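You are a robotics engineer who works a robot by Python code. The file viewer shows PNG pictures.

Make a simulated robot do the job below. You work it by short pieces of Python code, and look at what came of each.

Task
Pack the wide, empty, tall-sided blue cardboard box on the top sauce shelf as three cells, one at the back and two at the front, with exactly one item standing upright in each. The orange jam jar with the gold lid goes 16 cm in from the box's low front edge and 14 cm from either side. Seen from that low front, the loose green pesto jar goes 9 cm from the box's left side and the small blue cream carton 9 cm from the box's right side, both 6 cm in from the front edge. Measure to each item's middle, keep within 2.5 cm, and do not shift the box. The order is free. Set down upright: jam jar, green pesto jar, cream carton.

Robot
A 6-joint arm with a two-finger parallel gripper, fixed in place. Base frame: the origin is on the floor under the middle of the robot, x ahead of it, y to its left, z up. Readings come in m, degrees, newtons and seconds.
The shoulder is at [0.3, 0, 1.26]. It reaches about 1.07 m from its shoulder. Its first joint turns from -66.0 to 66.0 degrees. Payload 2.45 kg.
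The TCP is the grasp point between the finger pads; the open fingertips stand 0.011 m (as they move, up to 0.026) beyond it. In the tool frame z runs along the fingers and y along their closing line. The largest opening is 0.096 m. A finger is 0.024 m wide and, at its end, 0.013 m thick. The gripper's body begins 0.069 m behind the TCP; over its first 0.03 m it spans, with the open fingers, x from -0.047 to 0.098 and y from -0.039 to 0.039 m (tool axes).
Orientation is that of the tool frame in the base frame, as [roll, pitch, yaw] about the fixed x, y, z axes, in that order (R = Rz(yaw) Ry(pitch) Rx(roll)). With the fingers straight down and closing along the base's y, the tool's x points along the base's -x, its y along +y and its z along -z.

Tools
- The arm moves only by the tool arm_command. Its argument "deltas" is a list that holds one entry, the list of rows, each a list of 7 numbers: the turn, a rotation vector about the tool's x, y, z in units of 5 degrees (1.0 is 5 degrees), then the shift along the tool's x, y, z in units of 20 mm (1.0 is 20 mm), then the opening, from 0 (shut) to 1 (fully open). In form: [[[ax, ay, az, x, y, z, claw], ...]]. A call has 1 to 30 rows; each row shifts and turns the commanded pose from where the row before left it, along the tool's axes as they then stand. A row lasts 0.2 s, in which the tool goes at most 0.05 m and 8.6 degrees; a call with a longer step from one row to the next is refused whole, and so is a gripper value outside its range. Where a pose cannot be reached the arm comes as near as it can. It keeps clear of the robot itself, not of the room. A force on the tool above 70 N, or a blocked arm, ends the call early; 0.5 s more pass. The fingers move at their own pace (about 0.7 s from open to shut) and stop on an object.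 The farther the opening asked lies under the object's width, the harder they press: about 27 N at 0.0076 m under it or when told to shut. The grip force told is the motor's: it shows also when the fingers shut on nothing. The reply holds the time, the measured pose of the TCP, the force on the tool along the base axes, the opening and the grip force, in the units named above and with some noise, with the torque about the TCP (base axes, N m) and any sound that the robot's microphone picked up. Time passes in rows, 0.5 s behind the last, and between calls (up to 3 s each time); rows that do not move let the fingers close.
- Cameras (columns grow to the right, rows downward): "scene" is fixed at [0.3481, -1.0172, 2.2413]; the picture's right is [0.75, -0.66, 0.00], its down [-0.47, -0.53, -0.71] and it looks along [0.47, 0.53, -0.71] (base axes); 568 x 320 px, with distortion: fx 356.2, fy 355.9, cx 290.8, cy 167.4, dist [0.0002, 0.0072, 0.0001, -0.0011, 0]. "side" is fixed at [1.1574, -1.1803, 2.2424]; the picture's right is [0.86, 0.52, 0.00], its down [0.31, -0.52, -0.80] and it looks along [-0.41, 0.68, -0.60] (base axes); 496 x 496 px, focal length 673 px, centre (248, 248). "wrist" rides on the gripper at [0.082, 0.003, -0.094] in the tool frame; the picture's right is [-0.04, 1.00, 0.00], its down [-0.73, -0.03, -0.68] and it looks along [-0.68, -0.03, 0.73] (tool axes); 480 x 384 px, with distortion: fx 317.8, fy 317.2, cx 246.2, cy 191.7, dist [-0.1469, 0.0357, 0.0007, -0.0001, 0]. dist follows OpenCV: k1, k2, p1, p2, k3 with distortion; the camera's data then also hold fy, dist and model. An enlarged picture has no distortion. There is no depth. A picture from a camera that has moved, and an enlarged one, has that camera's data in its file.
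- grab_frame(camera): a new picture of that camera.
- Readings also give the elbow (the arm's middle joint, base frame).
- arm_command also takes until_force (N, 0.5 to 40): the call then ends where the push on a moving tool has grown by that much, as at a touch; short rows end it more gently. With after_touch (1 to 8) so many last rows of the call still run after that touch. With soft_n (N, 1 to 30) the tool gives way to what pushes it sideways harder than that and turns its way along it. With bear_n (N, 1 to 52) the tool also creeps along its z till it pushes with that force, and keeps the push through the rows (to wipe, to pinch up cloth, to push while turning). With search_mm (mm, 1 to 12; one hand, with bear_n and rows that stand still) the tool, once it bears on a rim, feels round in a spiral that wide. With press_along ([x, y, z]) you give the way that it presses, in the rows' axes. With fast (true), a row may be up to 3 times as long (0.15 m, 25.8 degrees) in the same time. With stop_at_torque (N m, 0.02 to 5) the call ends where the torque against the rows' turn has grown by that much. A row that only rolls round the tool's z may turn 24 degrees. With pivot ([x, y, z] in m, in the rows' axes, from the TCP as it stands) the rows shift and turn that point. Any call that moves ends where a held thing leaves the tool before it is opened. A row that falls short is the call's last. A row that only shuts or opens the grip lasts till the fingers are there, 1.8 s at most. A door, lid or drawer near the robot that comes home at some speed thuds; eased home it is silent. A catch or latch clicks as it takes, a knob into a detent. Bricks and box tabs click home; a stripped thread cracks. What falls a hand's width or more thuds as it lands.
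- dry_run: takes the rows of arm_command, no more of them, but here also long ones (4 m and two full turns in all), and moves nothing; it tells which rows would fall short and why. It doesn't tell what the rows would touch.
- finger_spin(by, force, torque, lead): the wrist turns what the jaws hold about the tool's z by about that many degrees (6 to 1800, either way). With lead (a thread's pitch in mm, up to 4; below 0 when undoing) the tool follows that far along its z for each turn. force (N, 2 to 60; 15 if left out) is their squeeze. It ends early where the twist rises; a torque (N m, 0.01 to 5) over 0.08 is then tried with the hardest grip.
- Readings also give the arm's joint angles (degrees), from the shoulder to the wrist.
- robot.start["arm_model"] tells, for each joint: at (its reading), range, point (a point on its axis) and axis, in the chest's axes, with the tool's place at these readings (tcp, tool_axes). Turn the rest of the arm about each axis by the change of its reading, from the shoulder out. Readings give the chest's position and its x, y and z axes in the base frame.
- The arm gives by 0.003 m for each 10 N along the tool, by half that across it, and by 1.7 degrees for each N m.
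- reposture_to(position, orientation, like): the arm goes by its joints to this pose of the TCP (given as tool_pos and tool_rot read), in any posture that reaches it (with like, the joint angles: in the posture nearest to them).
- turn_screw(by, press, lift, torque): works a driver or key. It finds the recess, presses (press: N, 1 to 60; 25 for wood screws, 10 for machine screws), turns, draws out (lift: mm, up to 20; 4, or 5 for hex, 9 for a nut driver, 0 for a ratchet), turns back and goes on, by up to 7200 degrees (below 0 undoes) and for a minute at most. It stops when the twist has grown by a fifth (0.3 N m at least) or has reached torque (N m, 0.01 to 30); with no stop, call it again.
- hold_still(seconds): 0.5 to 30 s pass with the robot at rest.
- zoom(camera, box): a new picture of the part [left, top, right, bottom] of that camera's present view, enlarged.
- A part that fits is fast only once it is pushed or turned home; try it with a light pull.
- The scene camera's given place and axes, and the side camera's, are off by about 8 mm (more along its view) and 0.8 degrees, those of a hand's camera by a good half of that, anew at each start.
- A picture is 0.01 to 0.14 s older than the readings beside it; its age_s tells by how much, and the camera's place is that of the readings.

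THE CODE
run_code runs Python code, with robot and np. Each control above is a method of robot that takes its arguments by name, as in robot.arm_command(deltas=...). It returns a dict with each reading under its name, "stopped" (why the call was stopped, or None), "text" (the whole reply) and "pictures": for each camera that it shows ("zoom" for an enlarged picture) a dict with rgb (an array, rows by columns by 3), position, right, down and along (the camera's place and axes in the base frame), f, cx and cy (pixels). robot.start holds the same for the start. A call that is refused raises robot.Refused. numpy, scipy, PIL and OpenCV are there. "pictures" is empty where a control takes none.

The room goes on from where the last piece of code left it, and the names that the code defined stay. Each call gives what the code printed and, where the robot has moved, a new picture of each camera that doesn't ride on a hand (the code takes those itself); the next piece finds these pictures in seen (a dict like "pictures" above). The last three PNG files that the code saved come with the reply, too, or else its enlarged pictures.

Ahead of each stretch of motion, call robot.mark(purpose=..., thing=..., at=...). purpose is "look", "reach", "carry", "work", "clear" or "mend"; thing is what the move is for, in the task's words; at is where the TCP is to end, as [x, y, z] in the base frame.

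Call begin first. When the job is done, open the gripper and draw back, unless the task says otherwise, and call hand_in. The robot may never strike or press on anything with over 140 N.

Request:
begin()

```text
The code runs in /workdir/runs/start0.
clock: 0.0
tool_pos: [1.0223, -0.0613, 0.883]
tool_rot: [-180.0, -0.1, -180.0]
force: [0.4, 0.1, -0.3]
moment: [-0.02, 0.0, -0.01]
grip_width: 0.0959
gripper_force: 0.2
joint angles: [4.9, 45.6, 0.0, 69.5, 0.0, -115.0, -4.9]
elbow: [0.6445, -0.031, 0.9813]
chest position: [0.3039, 0.0, 1.2587]
chest axes: [[1.0, 0.0, -0.0021], [0.0, 1.0, 0.0], [0.0021, 0.0, 1.0]]
at 0 s; pictures: scene, side
```

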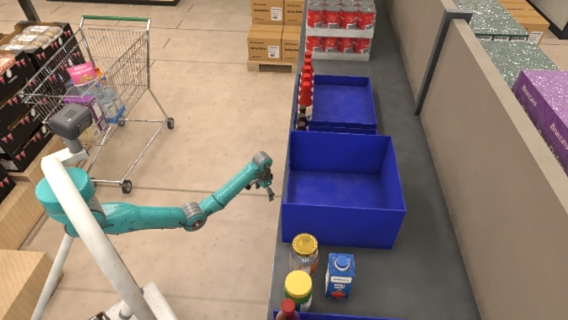

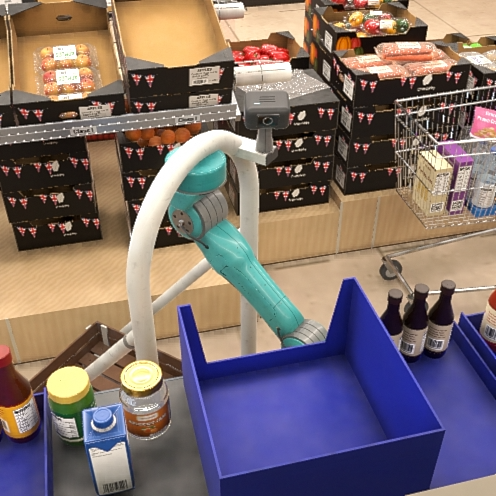

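```python
print(robot.start.keys())
print(robot.start['text'])
print(robot.start['arm_model'])
for k,v in robot.start['pictures'].items():
    print(k,{a:(b if a!='rgb' else b.shape) for a,b in v.items()})
from PIL import Image
def save(p,name,s=1):
    im=Image.fromarray(np.asarray(p['rgb']).astype(np.uint8))
    if s!=1: im=im.resize((int(im.width*s),int(im.height*s)),Image.LANCZOS)
    im.save(name)
w=robot.grab_frame(camera='wrist')
print(w['text'])
save(w['pictures']['wrist'],'w.png',2)
save(robot.start['pictures']['scene'],'scene.png',2.5)
save(robot.start['pictures']['side'],'side.png',2)
```

```text
dict_keys(['stopped', 'text', 'clock', 'tool_pos', 'tool_rot', 'force', 'moment', 'grip_width', 'gripper_force', 'joint angles', 'elbow', 'chest position', 'chest axes', 'pictures', 'arm_model'])
clock: 0.0
tool_pos: [1.0223, -0.0613, 0.883]
tool_rot: [-180.0, -0.1, -180.0]
force: [0.4, 0.1, -0.3]
moment: [-0.02, 0.0, -0.01]
grip_width: 0.0959
gripper_force: 0.2
joint angles: [4.9, 45.6, 0.0, 69.5, 0.0, -115.0, -4.9]
elbow: [0.6445, -0.031, 0.9813]
chest position: [0.3039, 0.0, 1.2587]
chest axes: [[1.0, 0.0, -0.0021], [0.0, 1.0, 0.0], [0.0021, 0.0, 1.0]]
{'at': [4.87, 45.57, 0.0, 69.47, 0.0, -114.99, -4.87], 'range': [[-64.0, 64.0], [-84.0, 124.0], [0.0, 0.0], [2.0, 147.0], [-164.0, 164.0], [-115.0, 115.0], [-172.0, 172.0]], 'point': [[-0.0028, 0.0, 0.101], [-0.0026, 0.0, 0.001], [0.0926, -0.0081, -0.0923], [0.3434, -0.0294, -0.2806], [0.4748, -0.0406, -0.2641], [0.7168, -0.0613, -0.1499], [0.7171, -0.0613, -0.2199]], 'axis': [[0.0021, 0.0, -1.0], [-0.0849, -0.9964, -0.0002], [0.0, 0.0, 0.0], [-0.0849, -0.9964, -0.0002], [0.9018, -0.077, 0.4252], [-0.0849, -0.9964, -0.0002], [0.0031, 0.0, -1.0]], 'slides': [False, False, False, False, False, False, False], 'tcp': [0.7175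, -0.0613, -0.3715], 'tool_axes': [[-1.0, 0.0, -0.0031], [0.0, 1.0, 0.0], [0.0031, 0.0, -1.0]]}
scene {'position': array([ 0.3481, -1.0172,  2.2413]), 'right': array([ 0.7513, -0.6599,  0.    ]), 'down': array([-0.4669, -0.5316, -0.7067]), 'along': array([ 0.4664,  0.531 , -0.7075]), 'f': 356.2, 'cx': 290.8, 'cy': 167.4, 'fy': 355.9, 'dist': array([ 0.0002,  0.0072,  0.0001, -0.0011,  0.    ]), 'model': 'radial', 'age_s': 0.123, 'rgb': (320, 568, 3)}
wrist {'position': array([ 0.9399, -0.0578,  0.978 ]), 'right': array([ 4.200e-02,  9.991e-01, -2.000e-04]), 'down': array([ 0.7333, -0.0306,  0.6792]), 'along': array([ 0.6786, -0.0286, -0.7339]), 'f': 317.8, 'cx': 246.2, 'cy': 191.7, 'fy': 317.2, 'dist': array([-1.469e-01,  3.570e-02,  7.000e-04, -1.000e-04,  0.000e+00]), 'model': 'radial', 'age_s': 0.129, 'rgb': (384, 480, 3)}
side {'position': array([ 1.1574, -1.1803,  2.2424]), 'right': array([0.8567, 0.5159, 0.    ]), 'down': array([ 0.312 , -0.518 , -0.7964]), 'along': array([-0.4109,  0.6823, -0.6047]), 'f': 673.4, 'cx': 248.0, 'cy': 248.0, 'age_s': 0.111, 'rgb': (496, 496, 3)}
taken
at 0 s; pictures: w.png, scene.png, side.png
```

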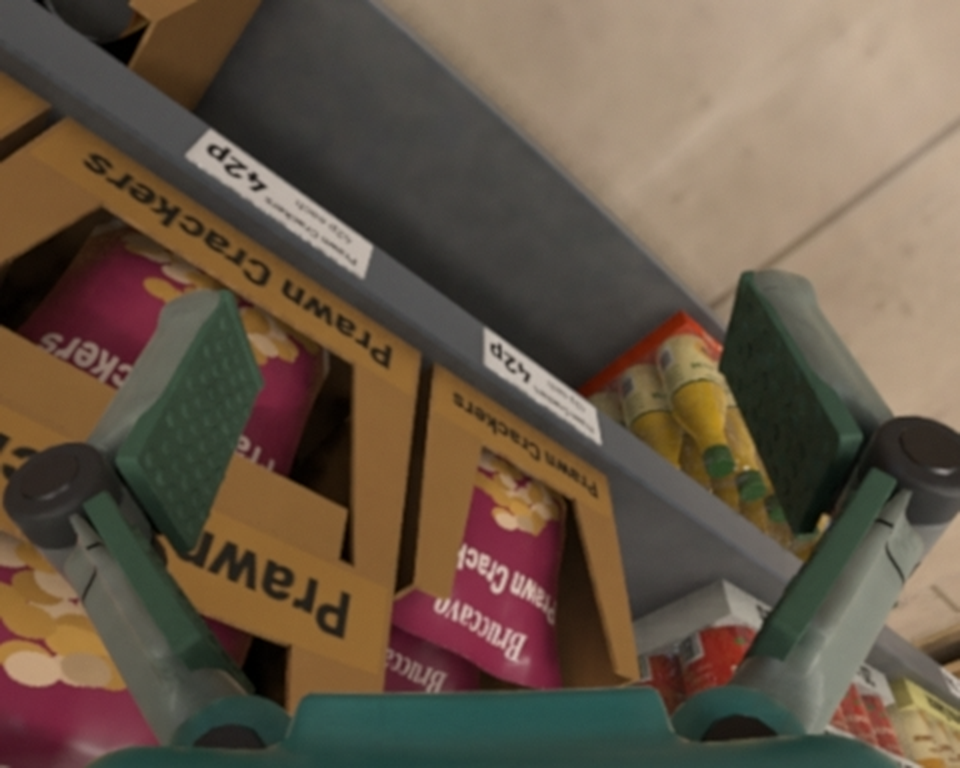

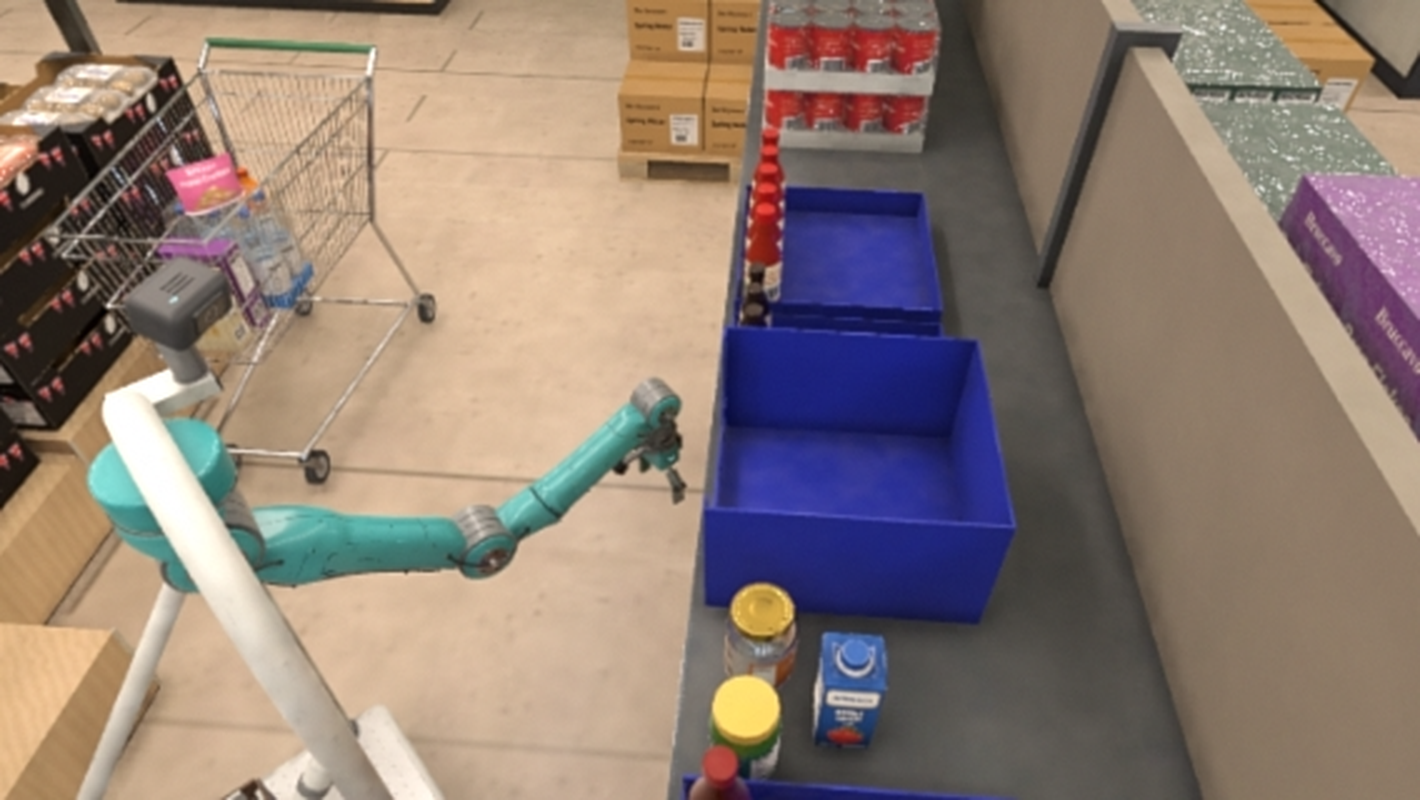

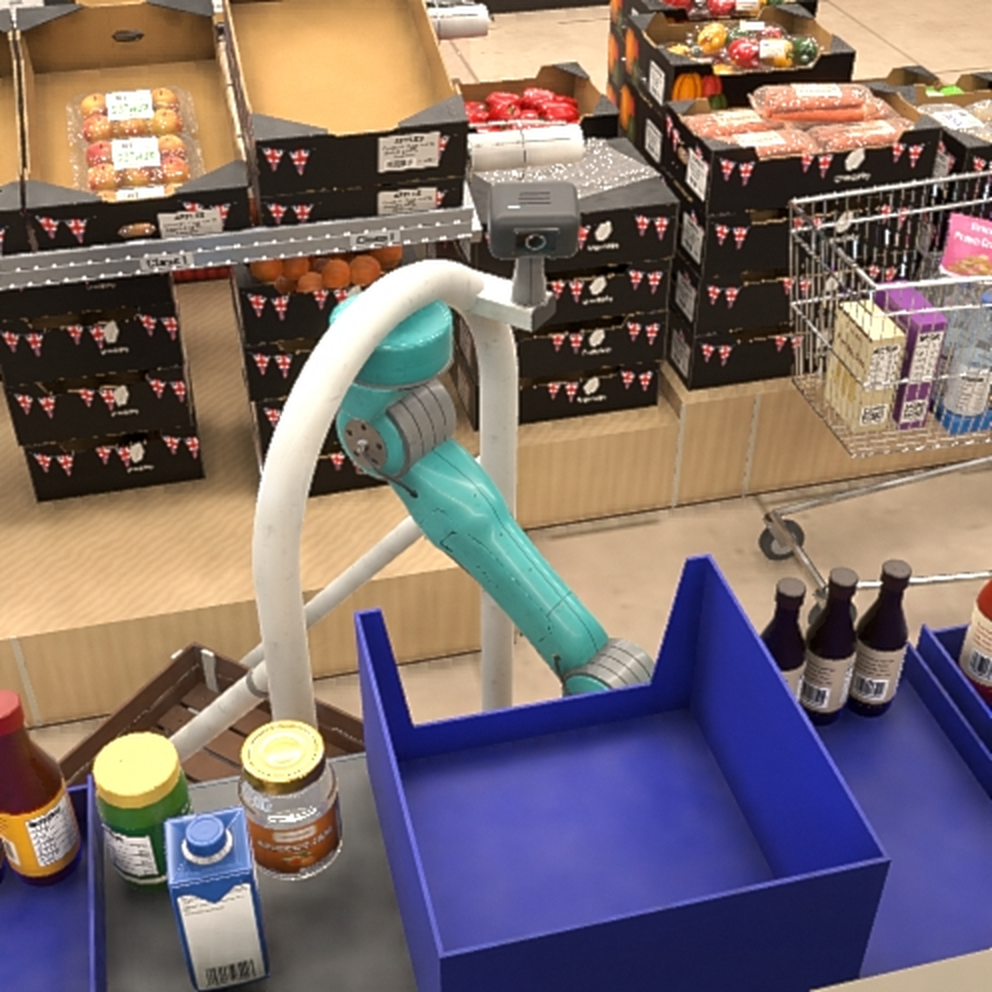

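```python
Z={}
def zoom(cam,box,name):
    r=robot.zoom(camera=cam,box=box)
    p=r['pictures']['zoom']; Z[name]=p
    print(name,{a:(b if a!='rgb' else b.shape) for a,b in p.items()})
    save(p,name+'.png'); return p
zoom('scene',[265,115,425,265],'sc_box')
zoom('side',[165,260,455,496],'sd_box')
zoom('scene',[265,220,375,320],'sc_it')
```

```text
sc_box {'position': array([ 0.3481, -1.0172,  2.2413]), 'right': array([ 0.7513, -0.6599,  0.    ]), 'down': array([-0.4669, -0.5316, -0.7067]), 'along': array([ 0.4664,  0.531 , -0.7075]), 'f': 756.7, 'cx': 168.5, 'cy': 111.3, 'age_s': 0.123, 'rgb': (319, 568, 3)}
sd_box {'position': array([ 1.1574, -1.1803,  2.2424]), 'right': array([0.8567, 0.5159, 0.    ]), 'down': array([ 0.312 , -0.518 , -0.7964]), 'along': array([-0.4109,  0.6823, -0.6047]), 'f': 1151.7, 'cx': 142.0, 'cy': 71.8, 'age_s': 0.111, 'rgb': (496, 496, 3)}
sc_it {'position': array([ 0.3481, -1.0172,  2.2413]), 'right': array([ 0.7513, -0.6599,  0.    ]), 'down': array([-0.4669, -0.5316, -0.7067]), 'along': array([ 0.4664,  0.531 , -0.7075]), 'f': 1135.6, 'cx': 190.6, 'cy': -167.9, 'age_s': 0.123, 'rgb': (319, 568, 3)}
at 0 s; pictures: sc_box.png, sd_box.png, sc_it.png
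```

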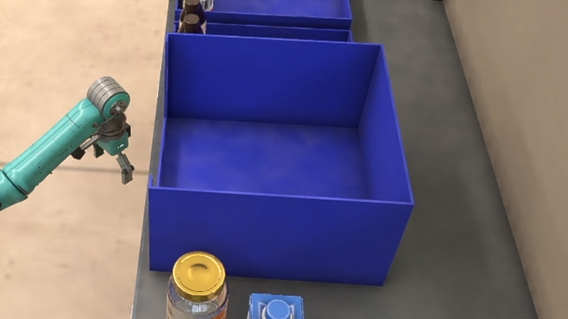

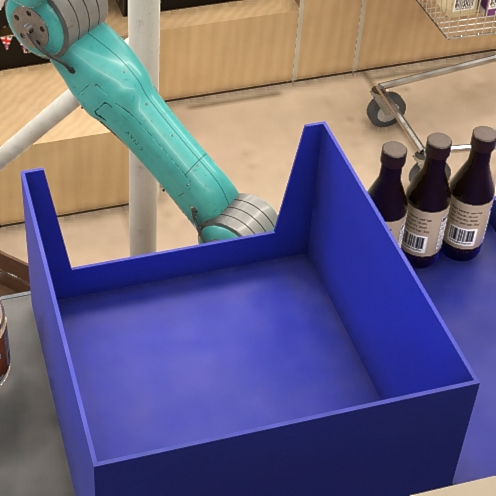

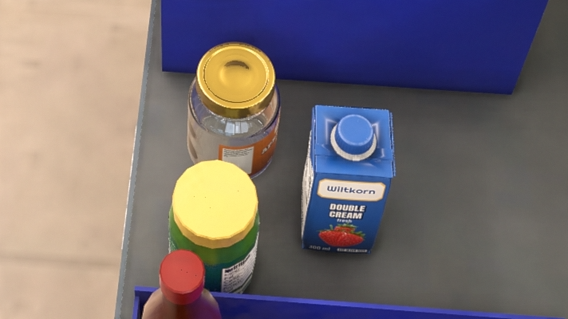

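```python
import cv2
def ray(p,u,v):
    if 'dist' in p and p.get('dist') is not None:
        K=np.array([[p['f'],0,p['cx']],[0,p.get('fy',p['f']),p['cy']],[0,0,1]])
        x,y=cv2.undistortPointsIter(np.array([[[u,v]]],float),K,np.array(p['dist'],float),None,None,(3,50,1e-9))[0,0]
    else:
        x=(u-p['cx'])/p['f']; y=(v-p['cy'])/p['f']
    d=np.array(p['right'])*x+np.array(p['down'])*y+np.array(p['along'])
    return np.array(p['position'],float),d/np.linalg.norm(d)
def proj(p,X):
    X=np.atleast_2d(X)-np.array(p['position'])
    c=np.stack([X@np.array(p['right']),X@np.array(p['down']),X@np.array(p['along'])],1)
    x=c[:,0]/c[:,2]; y=c[:,1]/c[:,2]
    if 'dist' in p:
        k1,k2,p1,p2,k3=p['dist']; r2=x*x+y*y; q=1+k1*r2+k2*r2*r2+k3*r2**3
        x,y=x*q+2*p1*x*y+p2*(r2+2*x*x), y*q+p1*(r2+2*y*y)+2*p2*x*y
    return np.stack([x*p['f']+p['cx'],y*p.get('fy',p['f'])+p['cy']],1)
def tri(*rays):
    A=np.zeros((3,3));b=np.zeros(3)
    for o,d in rays:
        M=np.eye(3)-np.outer(d,d);A+=M;b+=M@o
    X=np.linalg.solve(A,b)
    return X,[np.linalg.norm(np.cross(X-o,d)) for o,d in rays]
def onz(r,z):
    o,d=r; return o+d*(z-o[2])/d[2]
np.set_printoptions(precision=4,suppress=True)
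SC=robot.start['pictures']['scene'];SD=robot.start['pictures']['side']
pts={'FR':((148.5,187.5),(22,171)),'FL':((167,33),(325,122)),'BL':((382,44),(479,382)),'BR':((414,204),(94,465))}
for k,(a,b) in pts.items():
    print(k,*tri(ray(Z['sc_box'],*a),ray(Z['sd_box'],*b)))
for k,(a,b) in {'jam':((236,73),(141.5,375)),'pesto':((215,199),(68.5,382)),'cap':((354,130),(102.5,415))}.items():
    print(k,*tri(ray(Z['sc_it'],*a),ray(SD,*b)))
zoom('side',[35,350,180,496],'sd_it')
```

```text
FR [ 0.6881 -0.5981  1.5759] [np.float64(0.0032293731530844793), np.float64(0.0032293731530845292)]
FL [ 0.8848 -0.4041  1.576 ] [np.float64(0.0021098566457481947), np.float64(0.0021098566457479545)]
BL [ 1.0951 -0.611   1.5716] [np.float64(0.0009726038566963945), np.float64(0.000972603856696326)]
BR [ 0.8973 -0.8074  1.5719] [np.float64(0.0024128387892451667), np.float64(0.002412838789245208)]
jam [ 0.6847 -0.6883  1.5115] [np.float64(0.0042397652078180895), np.float64(0.004239765207817995)]
pesto [ 0.605  -0.7531  1.5127] [np.float64(0.004325190031390105), np.float64(0.004325190031390285)]
cap [ 0.7023 -0.7879  1.5389] [np.float64(0.0039340681332603504), np.float64(0.003934068133260188)]
sd_it {'position': array([ 1.1574, -1.1803,  2.2424]), 'right': array([0.8567, 0.5159, 0.    ]), 'down': array([ 0.312 , -0.518 , -0.7964]), 'along': array([-0.4109,  0.6823, -0.6047]), 'f': 2287.6, 'cx': 725.3, 'cy': -346.5, 'age_s': 0.111, 'rgb': (496, 496, 3)}
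at 0 s; pictures: sd_it.png
```

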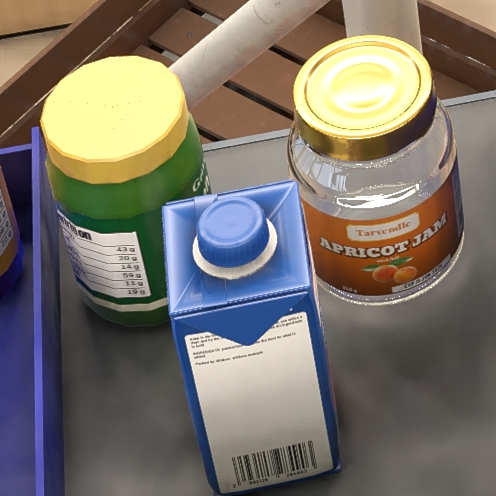

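```python
from PIL import ImageDraw
def zc(cam,u,v,name,k=6):
    W,H={'scene':(568,320),'side':(496,496),'wrist':(480,384)}[cam]
    w,h=W/k,H/k
    l=min(max(u-w/2,0),W-w);t=min(max(v-h/2,0),H-h)
    r=robot.zoom(camera=cam,box=[int(round(l)),int(round(t)),int(round(l+w)),int(round(t+h))])
    Z[name]=r['pictures']['zoom']; return Z[name]
def crop(p,u,v,r=30,s=5,gain=1.0,label=''):
    im=Image.fromarray(np.clip(np.asarray(p['rgb']).astype(float)*gain,0,255).astype(np.uint8))
    u0,v0=int(round(u))-r,int(round(v))-r
    c=im.crop((u0,v0,u0+2*r,v0+2*r)).resize((2*r*s,2*r*s),Image.BICUBIC)
    d=ImageDraw.Draw(c)
    for x in range((u0//10+1)*10,u0+2*r,10):
        X=(x-u0+.5)*s; d.line([X,0,X,8],fill='yellow'); d.text((X-8,9),str(x),fill='yellow')
        for y in range((v0//10+1)*10,v0+2*r,10):
            Y=(y-v0+.5)*s; d.ellipse([X-1,Y-1,X+1,Y+1],fill='red')
    for y in range((v0//10+1)*10,v0+2*r,10):
        Y=(y-v0+.5)*s; d.line([0,Y,8,Y],fill='yellow'); d.text((9,Y-5),str(y),fill='yellow')
    d.text((2*r*s-70,2*r*s-14),label,fill='white')
    return c
def sheet(ims,name,n=4):
    w,h=ims[0].size; S=Image.new('RGB',(w*n,h*((len(ims)+n-1)//n)))
    for i,m in enumerate(ims): S.paste(m,((i%n)*w,(i//n)*h))
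    S.save(name)
def conv(p,q,u,v):
    o,d=ray(p,u,v); return proj(q,o+d)[0]
scp={'FR':(148.5,187.5),'FL':(167,33),'BL':(382,44),'BR':(414,204),'FRb':(150,270),'BRb':(383,286),'BLi':(359,127),'FLi':(168,117)}
sdp={'FR':(22,171),'FL':(325,122),'BL':(479,382),'BR':(94,465),'cutR':(72,269),'cutL':(274,232),'FLi':(308,253),'edge':(30,292)}
for cam,P,src in (('scene',scp,'sc_box'),('side',sdp,'sd_box')):
    ims=[]
    for k,a in P.items():
        uv=conv(Z[src],SC if cam=='scene' else SD,*a)
        p=zc(cam,*uv,cam+k)
        ims.append(crop(p,*conv(Z[src],p,*a),label=k,gain=1.3))
    sheet(ims,cam+'_c.png')
```

```text
at 0 s; pictures: scene_c.png, side_c.png
```

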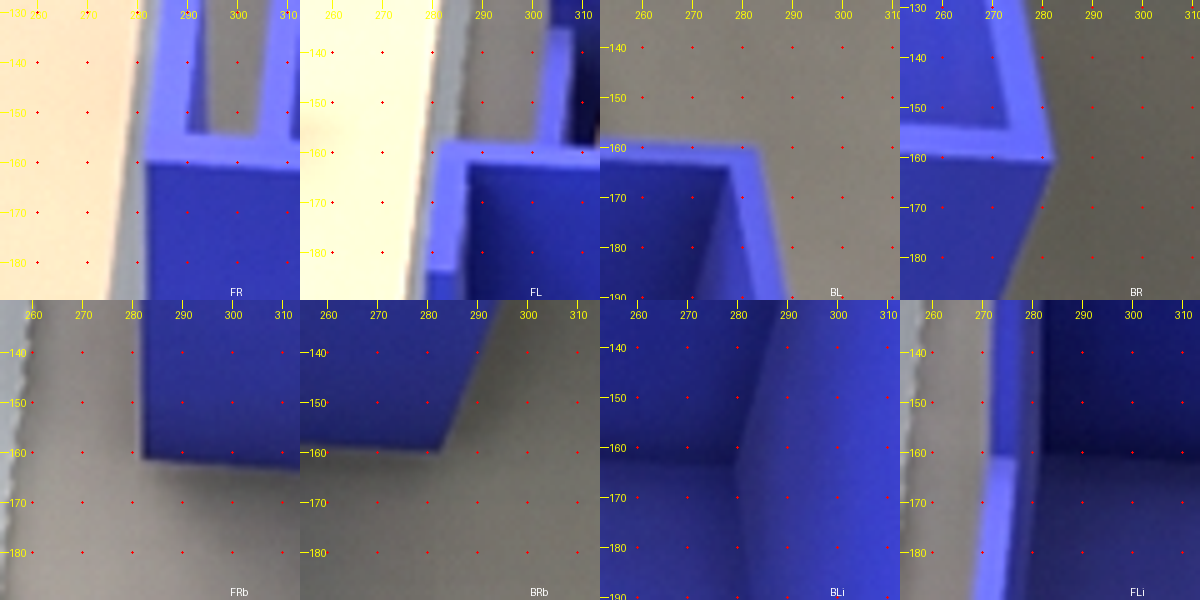

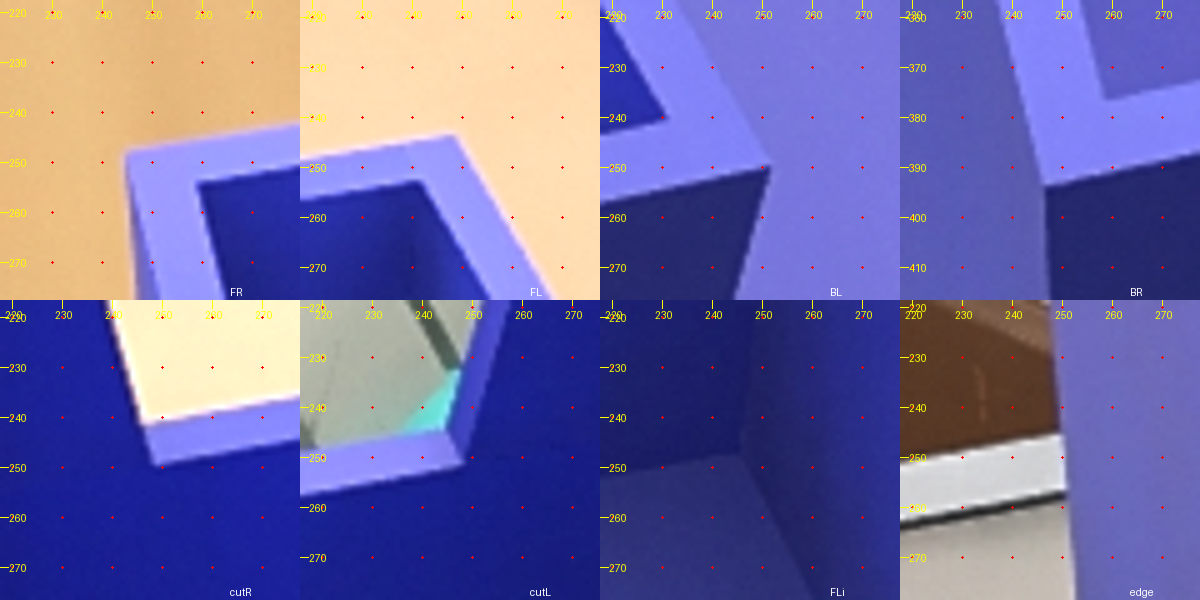

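```python
def grid(p,s=2,step=20,gain=1.0):
    im=Image.fromarray(np.clip(np.asarray(p['rgb']).astype(float)*gain,0,255).astype(np.uint8)); W,H=im.size
    c=im.resize((int(W*s),int(H*s)),Image.BICUBIC); d=ImageDraw.Draw(c)
    for x in range(0,W,step):
        X=(x+.5)*s
        if x%(2*step)==0:d.text((X-8,1),str(x),fill='cyan')
        for y in range(0,H,step):
            Y=(y+.5)*s; d.ellipse([X-1,Y-1,X+1,Y+1],fill='red')
    for y in range(0,H,2*step): d.text((1,(y+.5)*s-5),str(y),fill='cyan')
    return c
r=robot.zoom(camera='scene',box=[235,228,398,320]); Z['sc_it2']=r['pictures']['zoom']
grid(Z['sc_it2'],3).crop((400,0,1400,960)).save('a.png')
grid(Z['sc_it2'],2.5).save('a.png')
grid(Z['sd_it'],2).save('b.png')
```

```text
at 0 s; pictures: a.png, b.png
```

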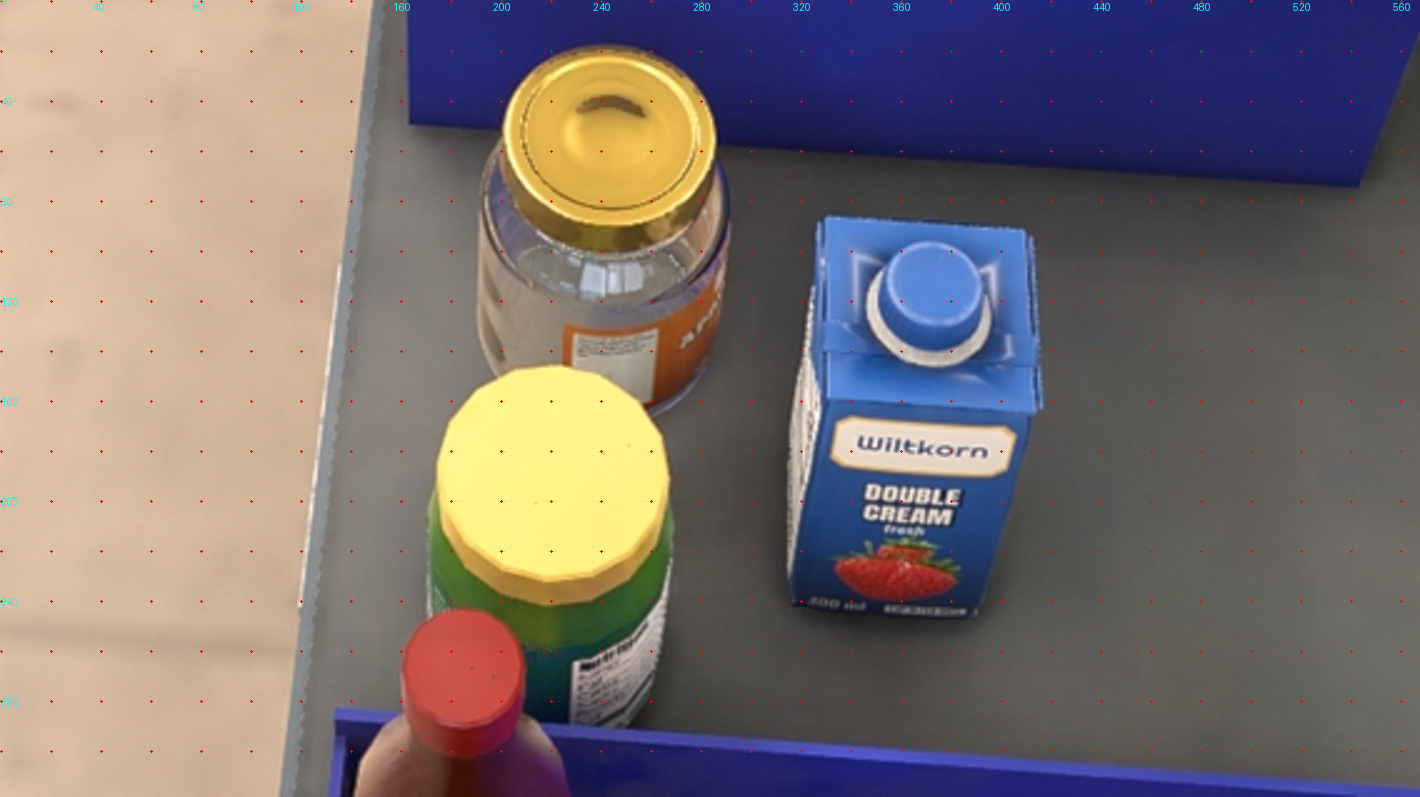

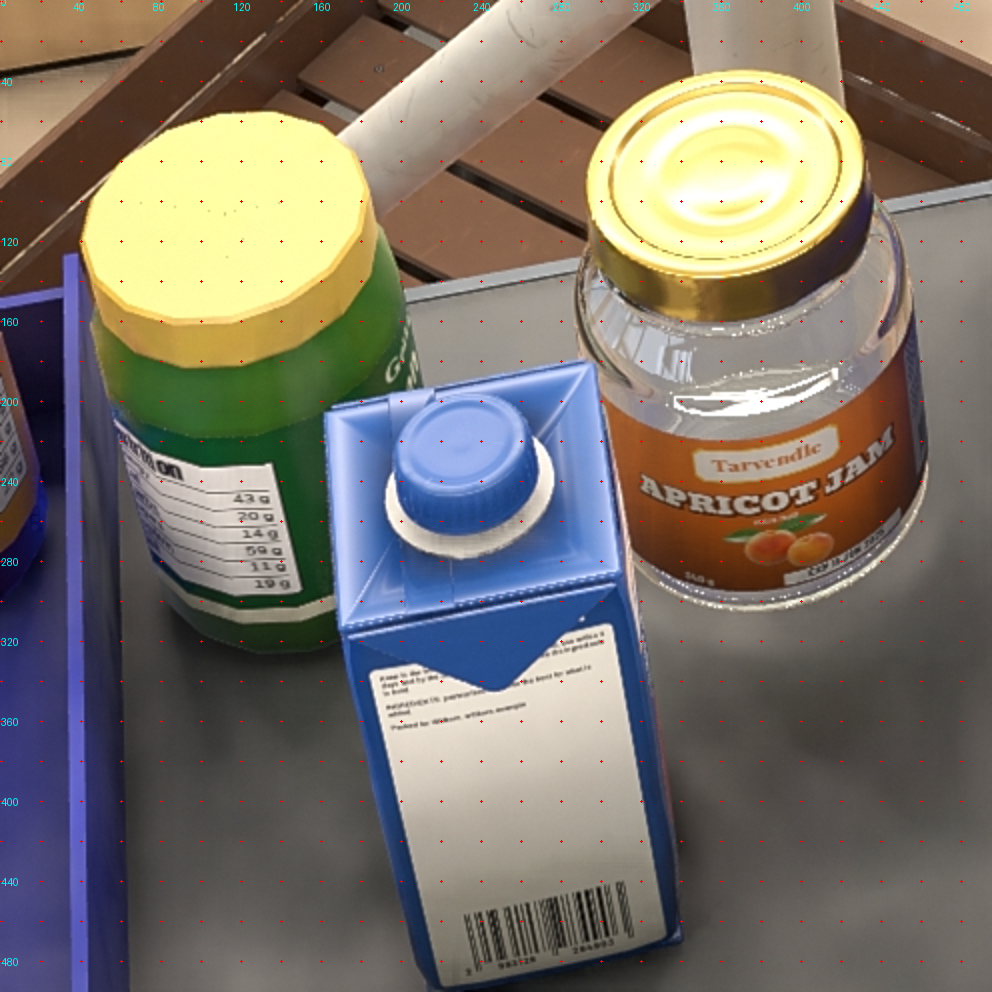

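```python
from scipy.optimize import least_squares
from scipy.spatial.transform import Rotation as Rot
def corr(p,c):
    q=dict(p); R=Rot.from_rotvec(c[3:6]).as_matrix()
    q['position']=np.array(p['position'])+c[:3]
    for k in ('right','down','along'): q[k]=R@np.array(p[k])
    return q
par0=dict(ox=.688,oy=-.598,z0=1.40,th=np.radians(44.6),W=.277,D=.295,H=.175,t=.003,hf=.045,uc=.03,
  ju=-.066,jv=.062,jh=.11,pu=-.168,pv=.052,ph=.11,cu=-.123,cv=.145,ch=.12,cth=0,cw=.05,cd=.055,caph=.14,capu=-.123,capv=.145,tu=-.21,tv=0,tz=.05)
names=list(par0)
def S2B(P,u,v,h):
    c,s=np.cos(P['th']),np.sin(P['th'])
    return np.array([P['ox']+c*u+s*v,P['oy']+s*u-c*v,P['z0']+h])
def B2S(P,X):
    c,s=np.cos(P['th']),np.sin(P['th']); X=np.asarray(X); dx=X[...,0]-P['ox'];dy=X[...,1]-P['oy']
    return np.stack([c*dx+s*dy,s*dx-c*dy,X[...,2]-P['z0']],-1)
def model(P):
    W,D,H,t=P['W'],P['D'],P['H'],P['t']
    m=dict(FR=(0,0,H),FL=(W,0,H),BL=(W,D,H),BR=(0,D,H),FRn=(t,t,H),FLn=(W-t,t,H),BLn=(W-t,D-t,H),BRn=(t,D-t,H),FRb=(0,0,0),FLb=(W,0,0),BRb=(0,D,0),BLi=(W-t,D-t,t),FLi=(W-t,t,t),
      cutR=(P['uc'],0,P['hf']),cutL=(W-P['uc'],0,P['hf']),jam=(P['ju'],P['jv'],P['jh']),pesto=(P['pu'],P['pv'],P['ph']),cap=(P['capu'],P['capv'],P['caph']),tray=(P['tu'],P['tv'],P['tz']))
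    c,s=np.cos(P['cth']),np.sin(P['cth'])
    for n,(a,b) in dict(FR=(-1,-1),FL=(1,-1),BL=(1,1),BR=(-1,1)).items():
        a*=P['cw']/2;b*=P['cd']/2
        m['c'+n]=(P['cu']+c*a-s*b,P['cv']+s*a+c*b,P['ch']); m['c'+n+'b']=m['c'+n][:2]+(0,)
    return {k:S2B(P,*v) for k,v in m.items()}
obs=[]
def ob(cam,pic,n,u,v,s=1,sig=1): obs.append((cam,pic,n,(u+.5)/s-.5 if s==1 else u/s-.5,(v+.5)/s-.5 if s==1 else v/s-.5,sig))
for n,pic,u,v in [('FR','FR',282.3,160),('FRn','FR',290.3,154.3),('FL','FL',281.8,157.7),('FLn','FL',287.5,162.6),('BL','BL',284,160),('BLn','BL',278.2,164),('BR','BR',282.6,160.7),('BRn','BR',273.5,154.3),('FRb','FRb',281.8,161.3),('BRb','BRb',282.8,160),('BLi','BLi',279.5,163.5)]: ob('scene','scene'+pic,n,u,v)
ob('scene','sceneFLi','cutL',271.5,161); ob('scene','sceneFLi','FLi',282,160.5,sig=2)
for n,pic,u,v in [('FR','FR',244.3,247.7),('FRn','FR',258.8,254.2),('FL','FL',248.5,243.6),('FLn','FL',242,252.7),('BL','BL',252,249.7),('BLn','BL',231.5,240.5),('BR','BR',246.3,393.8),('BRn','BR',258.5,376.7),('cutR','cutR',246.2,241.5),('cutL','cutL',244.5,244.3),('FLi','FLi',245.5,247)]: ob('side','side'+pic,n,u,v,sig=1.5)
for n,u,v,sg in [('jam',610,137,1),('pesto',553,472,1),('cap',933,283,1),('cFL',824,217,2),('cBL',1027,229,2),('cBR',1038,413,2),('cFR',819,399,2),('cFRb',790,608,2),('cBRb',978,619,2),('tray',336,709,1)]: ob('scene','sc_it2',n,u,v,2.5,sg)
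for n,u,v,sg in [('jam',726,174,1.5),('pesto',226,217,1.5),('cap',463,446,1.5),('cFR',326,410,2),('cFL',594,361,2),('cBL',622,580,2),('cBR',343,632,2),('cBLb',682,942,3),('tray',78,254,1.5)]: ob('side','sd_it',n,u,v,2,sg)
extra=[]
def unpack(x): return dict(zip(names,x)),{'scene':x[len(names):len(names)+6],'side':x[len(names)+6:len(names)+12]}
def res(x):
    P,C=unpack(x); M=model(P); r=[]
    for cam,pic,n,u,v,sg in obs:
        r+=list((proj(corr(Z[pic],C[cam]),M[n])[0]-[u,v])/sg)
    for c in C.values(): r+=list(c[:3]/.006)+list(c[3:]/np.radians(.5))
    return np.array(r)
x0=np.r_[list(par0.values()),np.zeros(12)]
sol=least_squares(res,x0,x_scale=.01); P,C=unpack(sol.x)
cov=np.linalg.inv(sol.jac.T@sol.jac)
print({k:(round(v,4),round(s,4)) for (k,v),s in zip(map(lambda kv:(kv[0],float(kv[1])),P.items()),map(float,np.sqrt(np.diag(cov))))}); print(C, np.degrees(P['th']))
for o,r in zip(obs,sol.fun[:2*len(obs)].reshape(-1,2)): print(o[0],o[2],r.round(1),end='; ')
```

```text
{'ox': (0.6917, 0.0051), 'oy': (-0.5987, 0.0068), 'z0': (1.4054, 0.0098), 'th': (0.782, 0.0053), 'W': (0.2785, 0.0029), 'D': (0.2984, 0.0031), 'H': (0.1688, 0.0018), 't': (0.0031, 0.0001), 'hf': (0.0395, 0.0007), 'uc': (0.0398, 0.0005), 'ju': (-0.0661, 0.0009), 'jv': (0.0625, 0.0009), 'jh': (0.104, 0.0015), 'pu': (-0.1683, 0.0018), 'pv': (0.0524, 0.0009), 'ph': (0.1077, 0.0016), 'cu': (-0.1234, 0.0013), 'cv': (0.1467, 0.0016), 'ch': (0.12, 0.0016), 'cth': (0.0002, 0.0088), 'cw': (0.0519, 0.0008), 'cd': (0.0538, 0.0009), 'caph': (0.1342, 0.0018), 'capu': (-0.1231, 0.0014), 'capv': (0.1469, 0.0017), 'tu': (-0.208, 0.0022), 'tv': (-0.0001, 0.0007), 'tz': (0.049, 0.0013)}
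{'scene': array([-0.0002, -0.0012,  0.0043, -0.0094, -0.0043,  0.0034]), 'side': array([ 0.0002,  0.0012, -0.0043,  0.0023,  0.0004, -0.0055])} 44.806718198662075
scene FR [-0.4 -0.4]; scene FRn [-0.1 -0.2]; scene FL [-0.1  0.1]; scene FLn [-0.  -0.5]; scene BL [-0.7  0.2]; scene BLn [-0.5 -0.1]; scene BR [0.1 0.2]; scene BRn [0.2 0. ]; scene FRb [ 0.7 -0.1]; scene BRb [ 0.3 -0.1]; scene BLi [0.3 0.4]; scene cutL [0.4 0.1]; scene FLi [ 0.  -0.3]; side FR [-0.   0.2]; side FRn [-0.  -0.1]; side FL [ 0.1 -0. ]; side FLn [-0.2  0. ]; side BL [0.2 0.1]; side BLn [-0.2  0.2]; side BR [-0.2  0. ]; side BRn [ 0.  -0.1]; side cutR [-0.1 -0. ]; side cutL [-0.  0.]; side FLi [-0.  -0.3]; scene jam [-0.1 -0.3]; scene pesto [0. 0.]; scene cap [0.3 0.5]; scene cFL [-0.3  0.3]; scene cBL [-0.2  0.7]; scene cBR [-0.3  0. ]; scene cFR [ 0.9 -0.2]; scene cFRb [-0.7 -0.1]; scene cBRb [0.1 0.5]; scene tray [-0. -0.]; side jam [-0.2  0.2]; side pesto [ 0. -0.]; side cap [ 0.3 -0.4]; side cFR [0.3 0.2]; side cFL [ 0.1 -0.2]; side cBL [ 0.  -0.6]; side cBR [-0.1  0.2]; side cBLb [0.6 0.8]; side tray [-0.  0.];
at 0 s; pictures: none, as the robot has not moved
```

```python
def circ(P,u,v,h,r,n=60):
    return np.array([S2B(P,u+r*np.cos(a),v+r*np.sin(a),h) for a in np.linspace(0,2*np.pi,n)])
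def overlay(p,curves,s=2,col='lime'):
    im=Image.fromarray(np.asarray(p['rgb']).astype(np.uint8)); im=im.resize((int(im.width*s),int(im.height*s)),Image.BICUBIC); d=ImageDraw.Draw(im)
    for c in curves:
        uv=(proj(p,c)+.5)*s
        if len(uv)==1: d.ellipse([uv[0,0]-3,uv[0,1]-3,uv[0,0]+3,uv[0,1]+3],outline='red')
        else: d.line([tuple(a) for a in uv],fill=col)
    return im
def items(P):
    return [circ(P,P['ju'],P['jv'],P['jh'],.0295),circ(P,P['ju'],P['jv'],P['jh']-.014,.0295),circ(P,P['ju'],P['jv'],.07,.0365),circ(P,P['ju'],P['jv'],.005,.0365),
    circ(P,P['pu'],P['pv'],P['ph'],.029),circ(P,P['pu'],P['pv'],P['ph']-.015,.029),circ(P,P['pu'],P['pv'],.08,.032),circ(P,P['pu'],P['pv'],.005,.032)]
overlay(corr(Z['sc_it2'],C['scene']),items(P),2.5,'magenta').crop((250,0,1100,800)).save('a.png')
overlay(corr(Z['sd_it'],C['side']),items(P),2,'magenta').crop((0,0,992,700)).save('b.png')
p=zc('scene',250,178,'hand0',5)
overlay(corr(p,C['scene']),[np.array([robot.start['tool_pos']])],2.5).save('c.png')
q=zc('side',0,385,'sauce',5)
for h in (.15,.17,.19):
    X=onz(ray(corr(Z['sc_it2'],C['scene']),464/2.5,667/2.5),P['z0']+h); print(B2S(P,X),proj(corr(SD,C['side']),X))
```

```text
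[-0.2388  0.0354  0.15  ] [[  9.8133 361.192 ]]
[-0.2475  0.0359  0.17  ] [[ -0.0279 352.3606]]
[-0.2562  0.0365  0.19  ] [[-10.1807 343.2495]]
at 0 s; pictures: a.png, b.png, c.png
```

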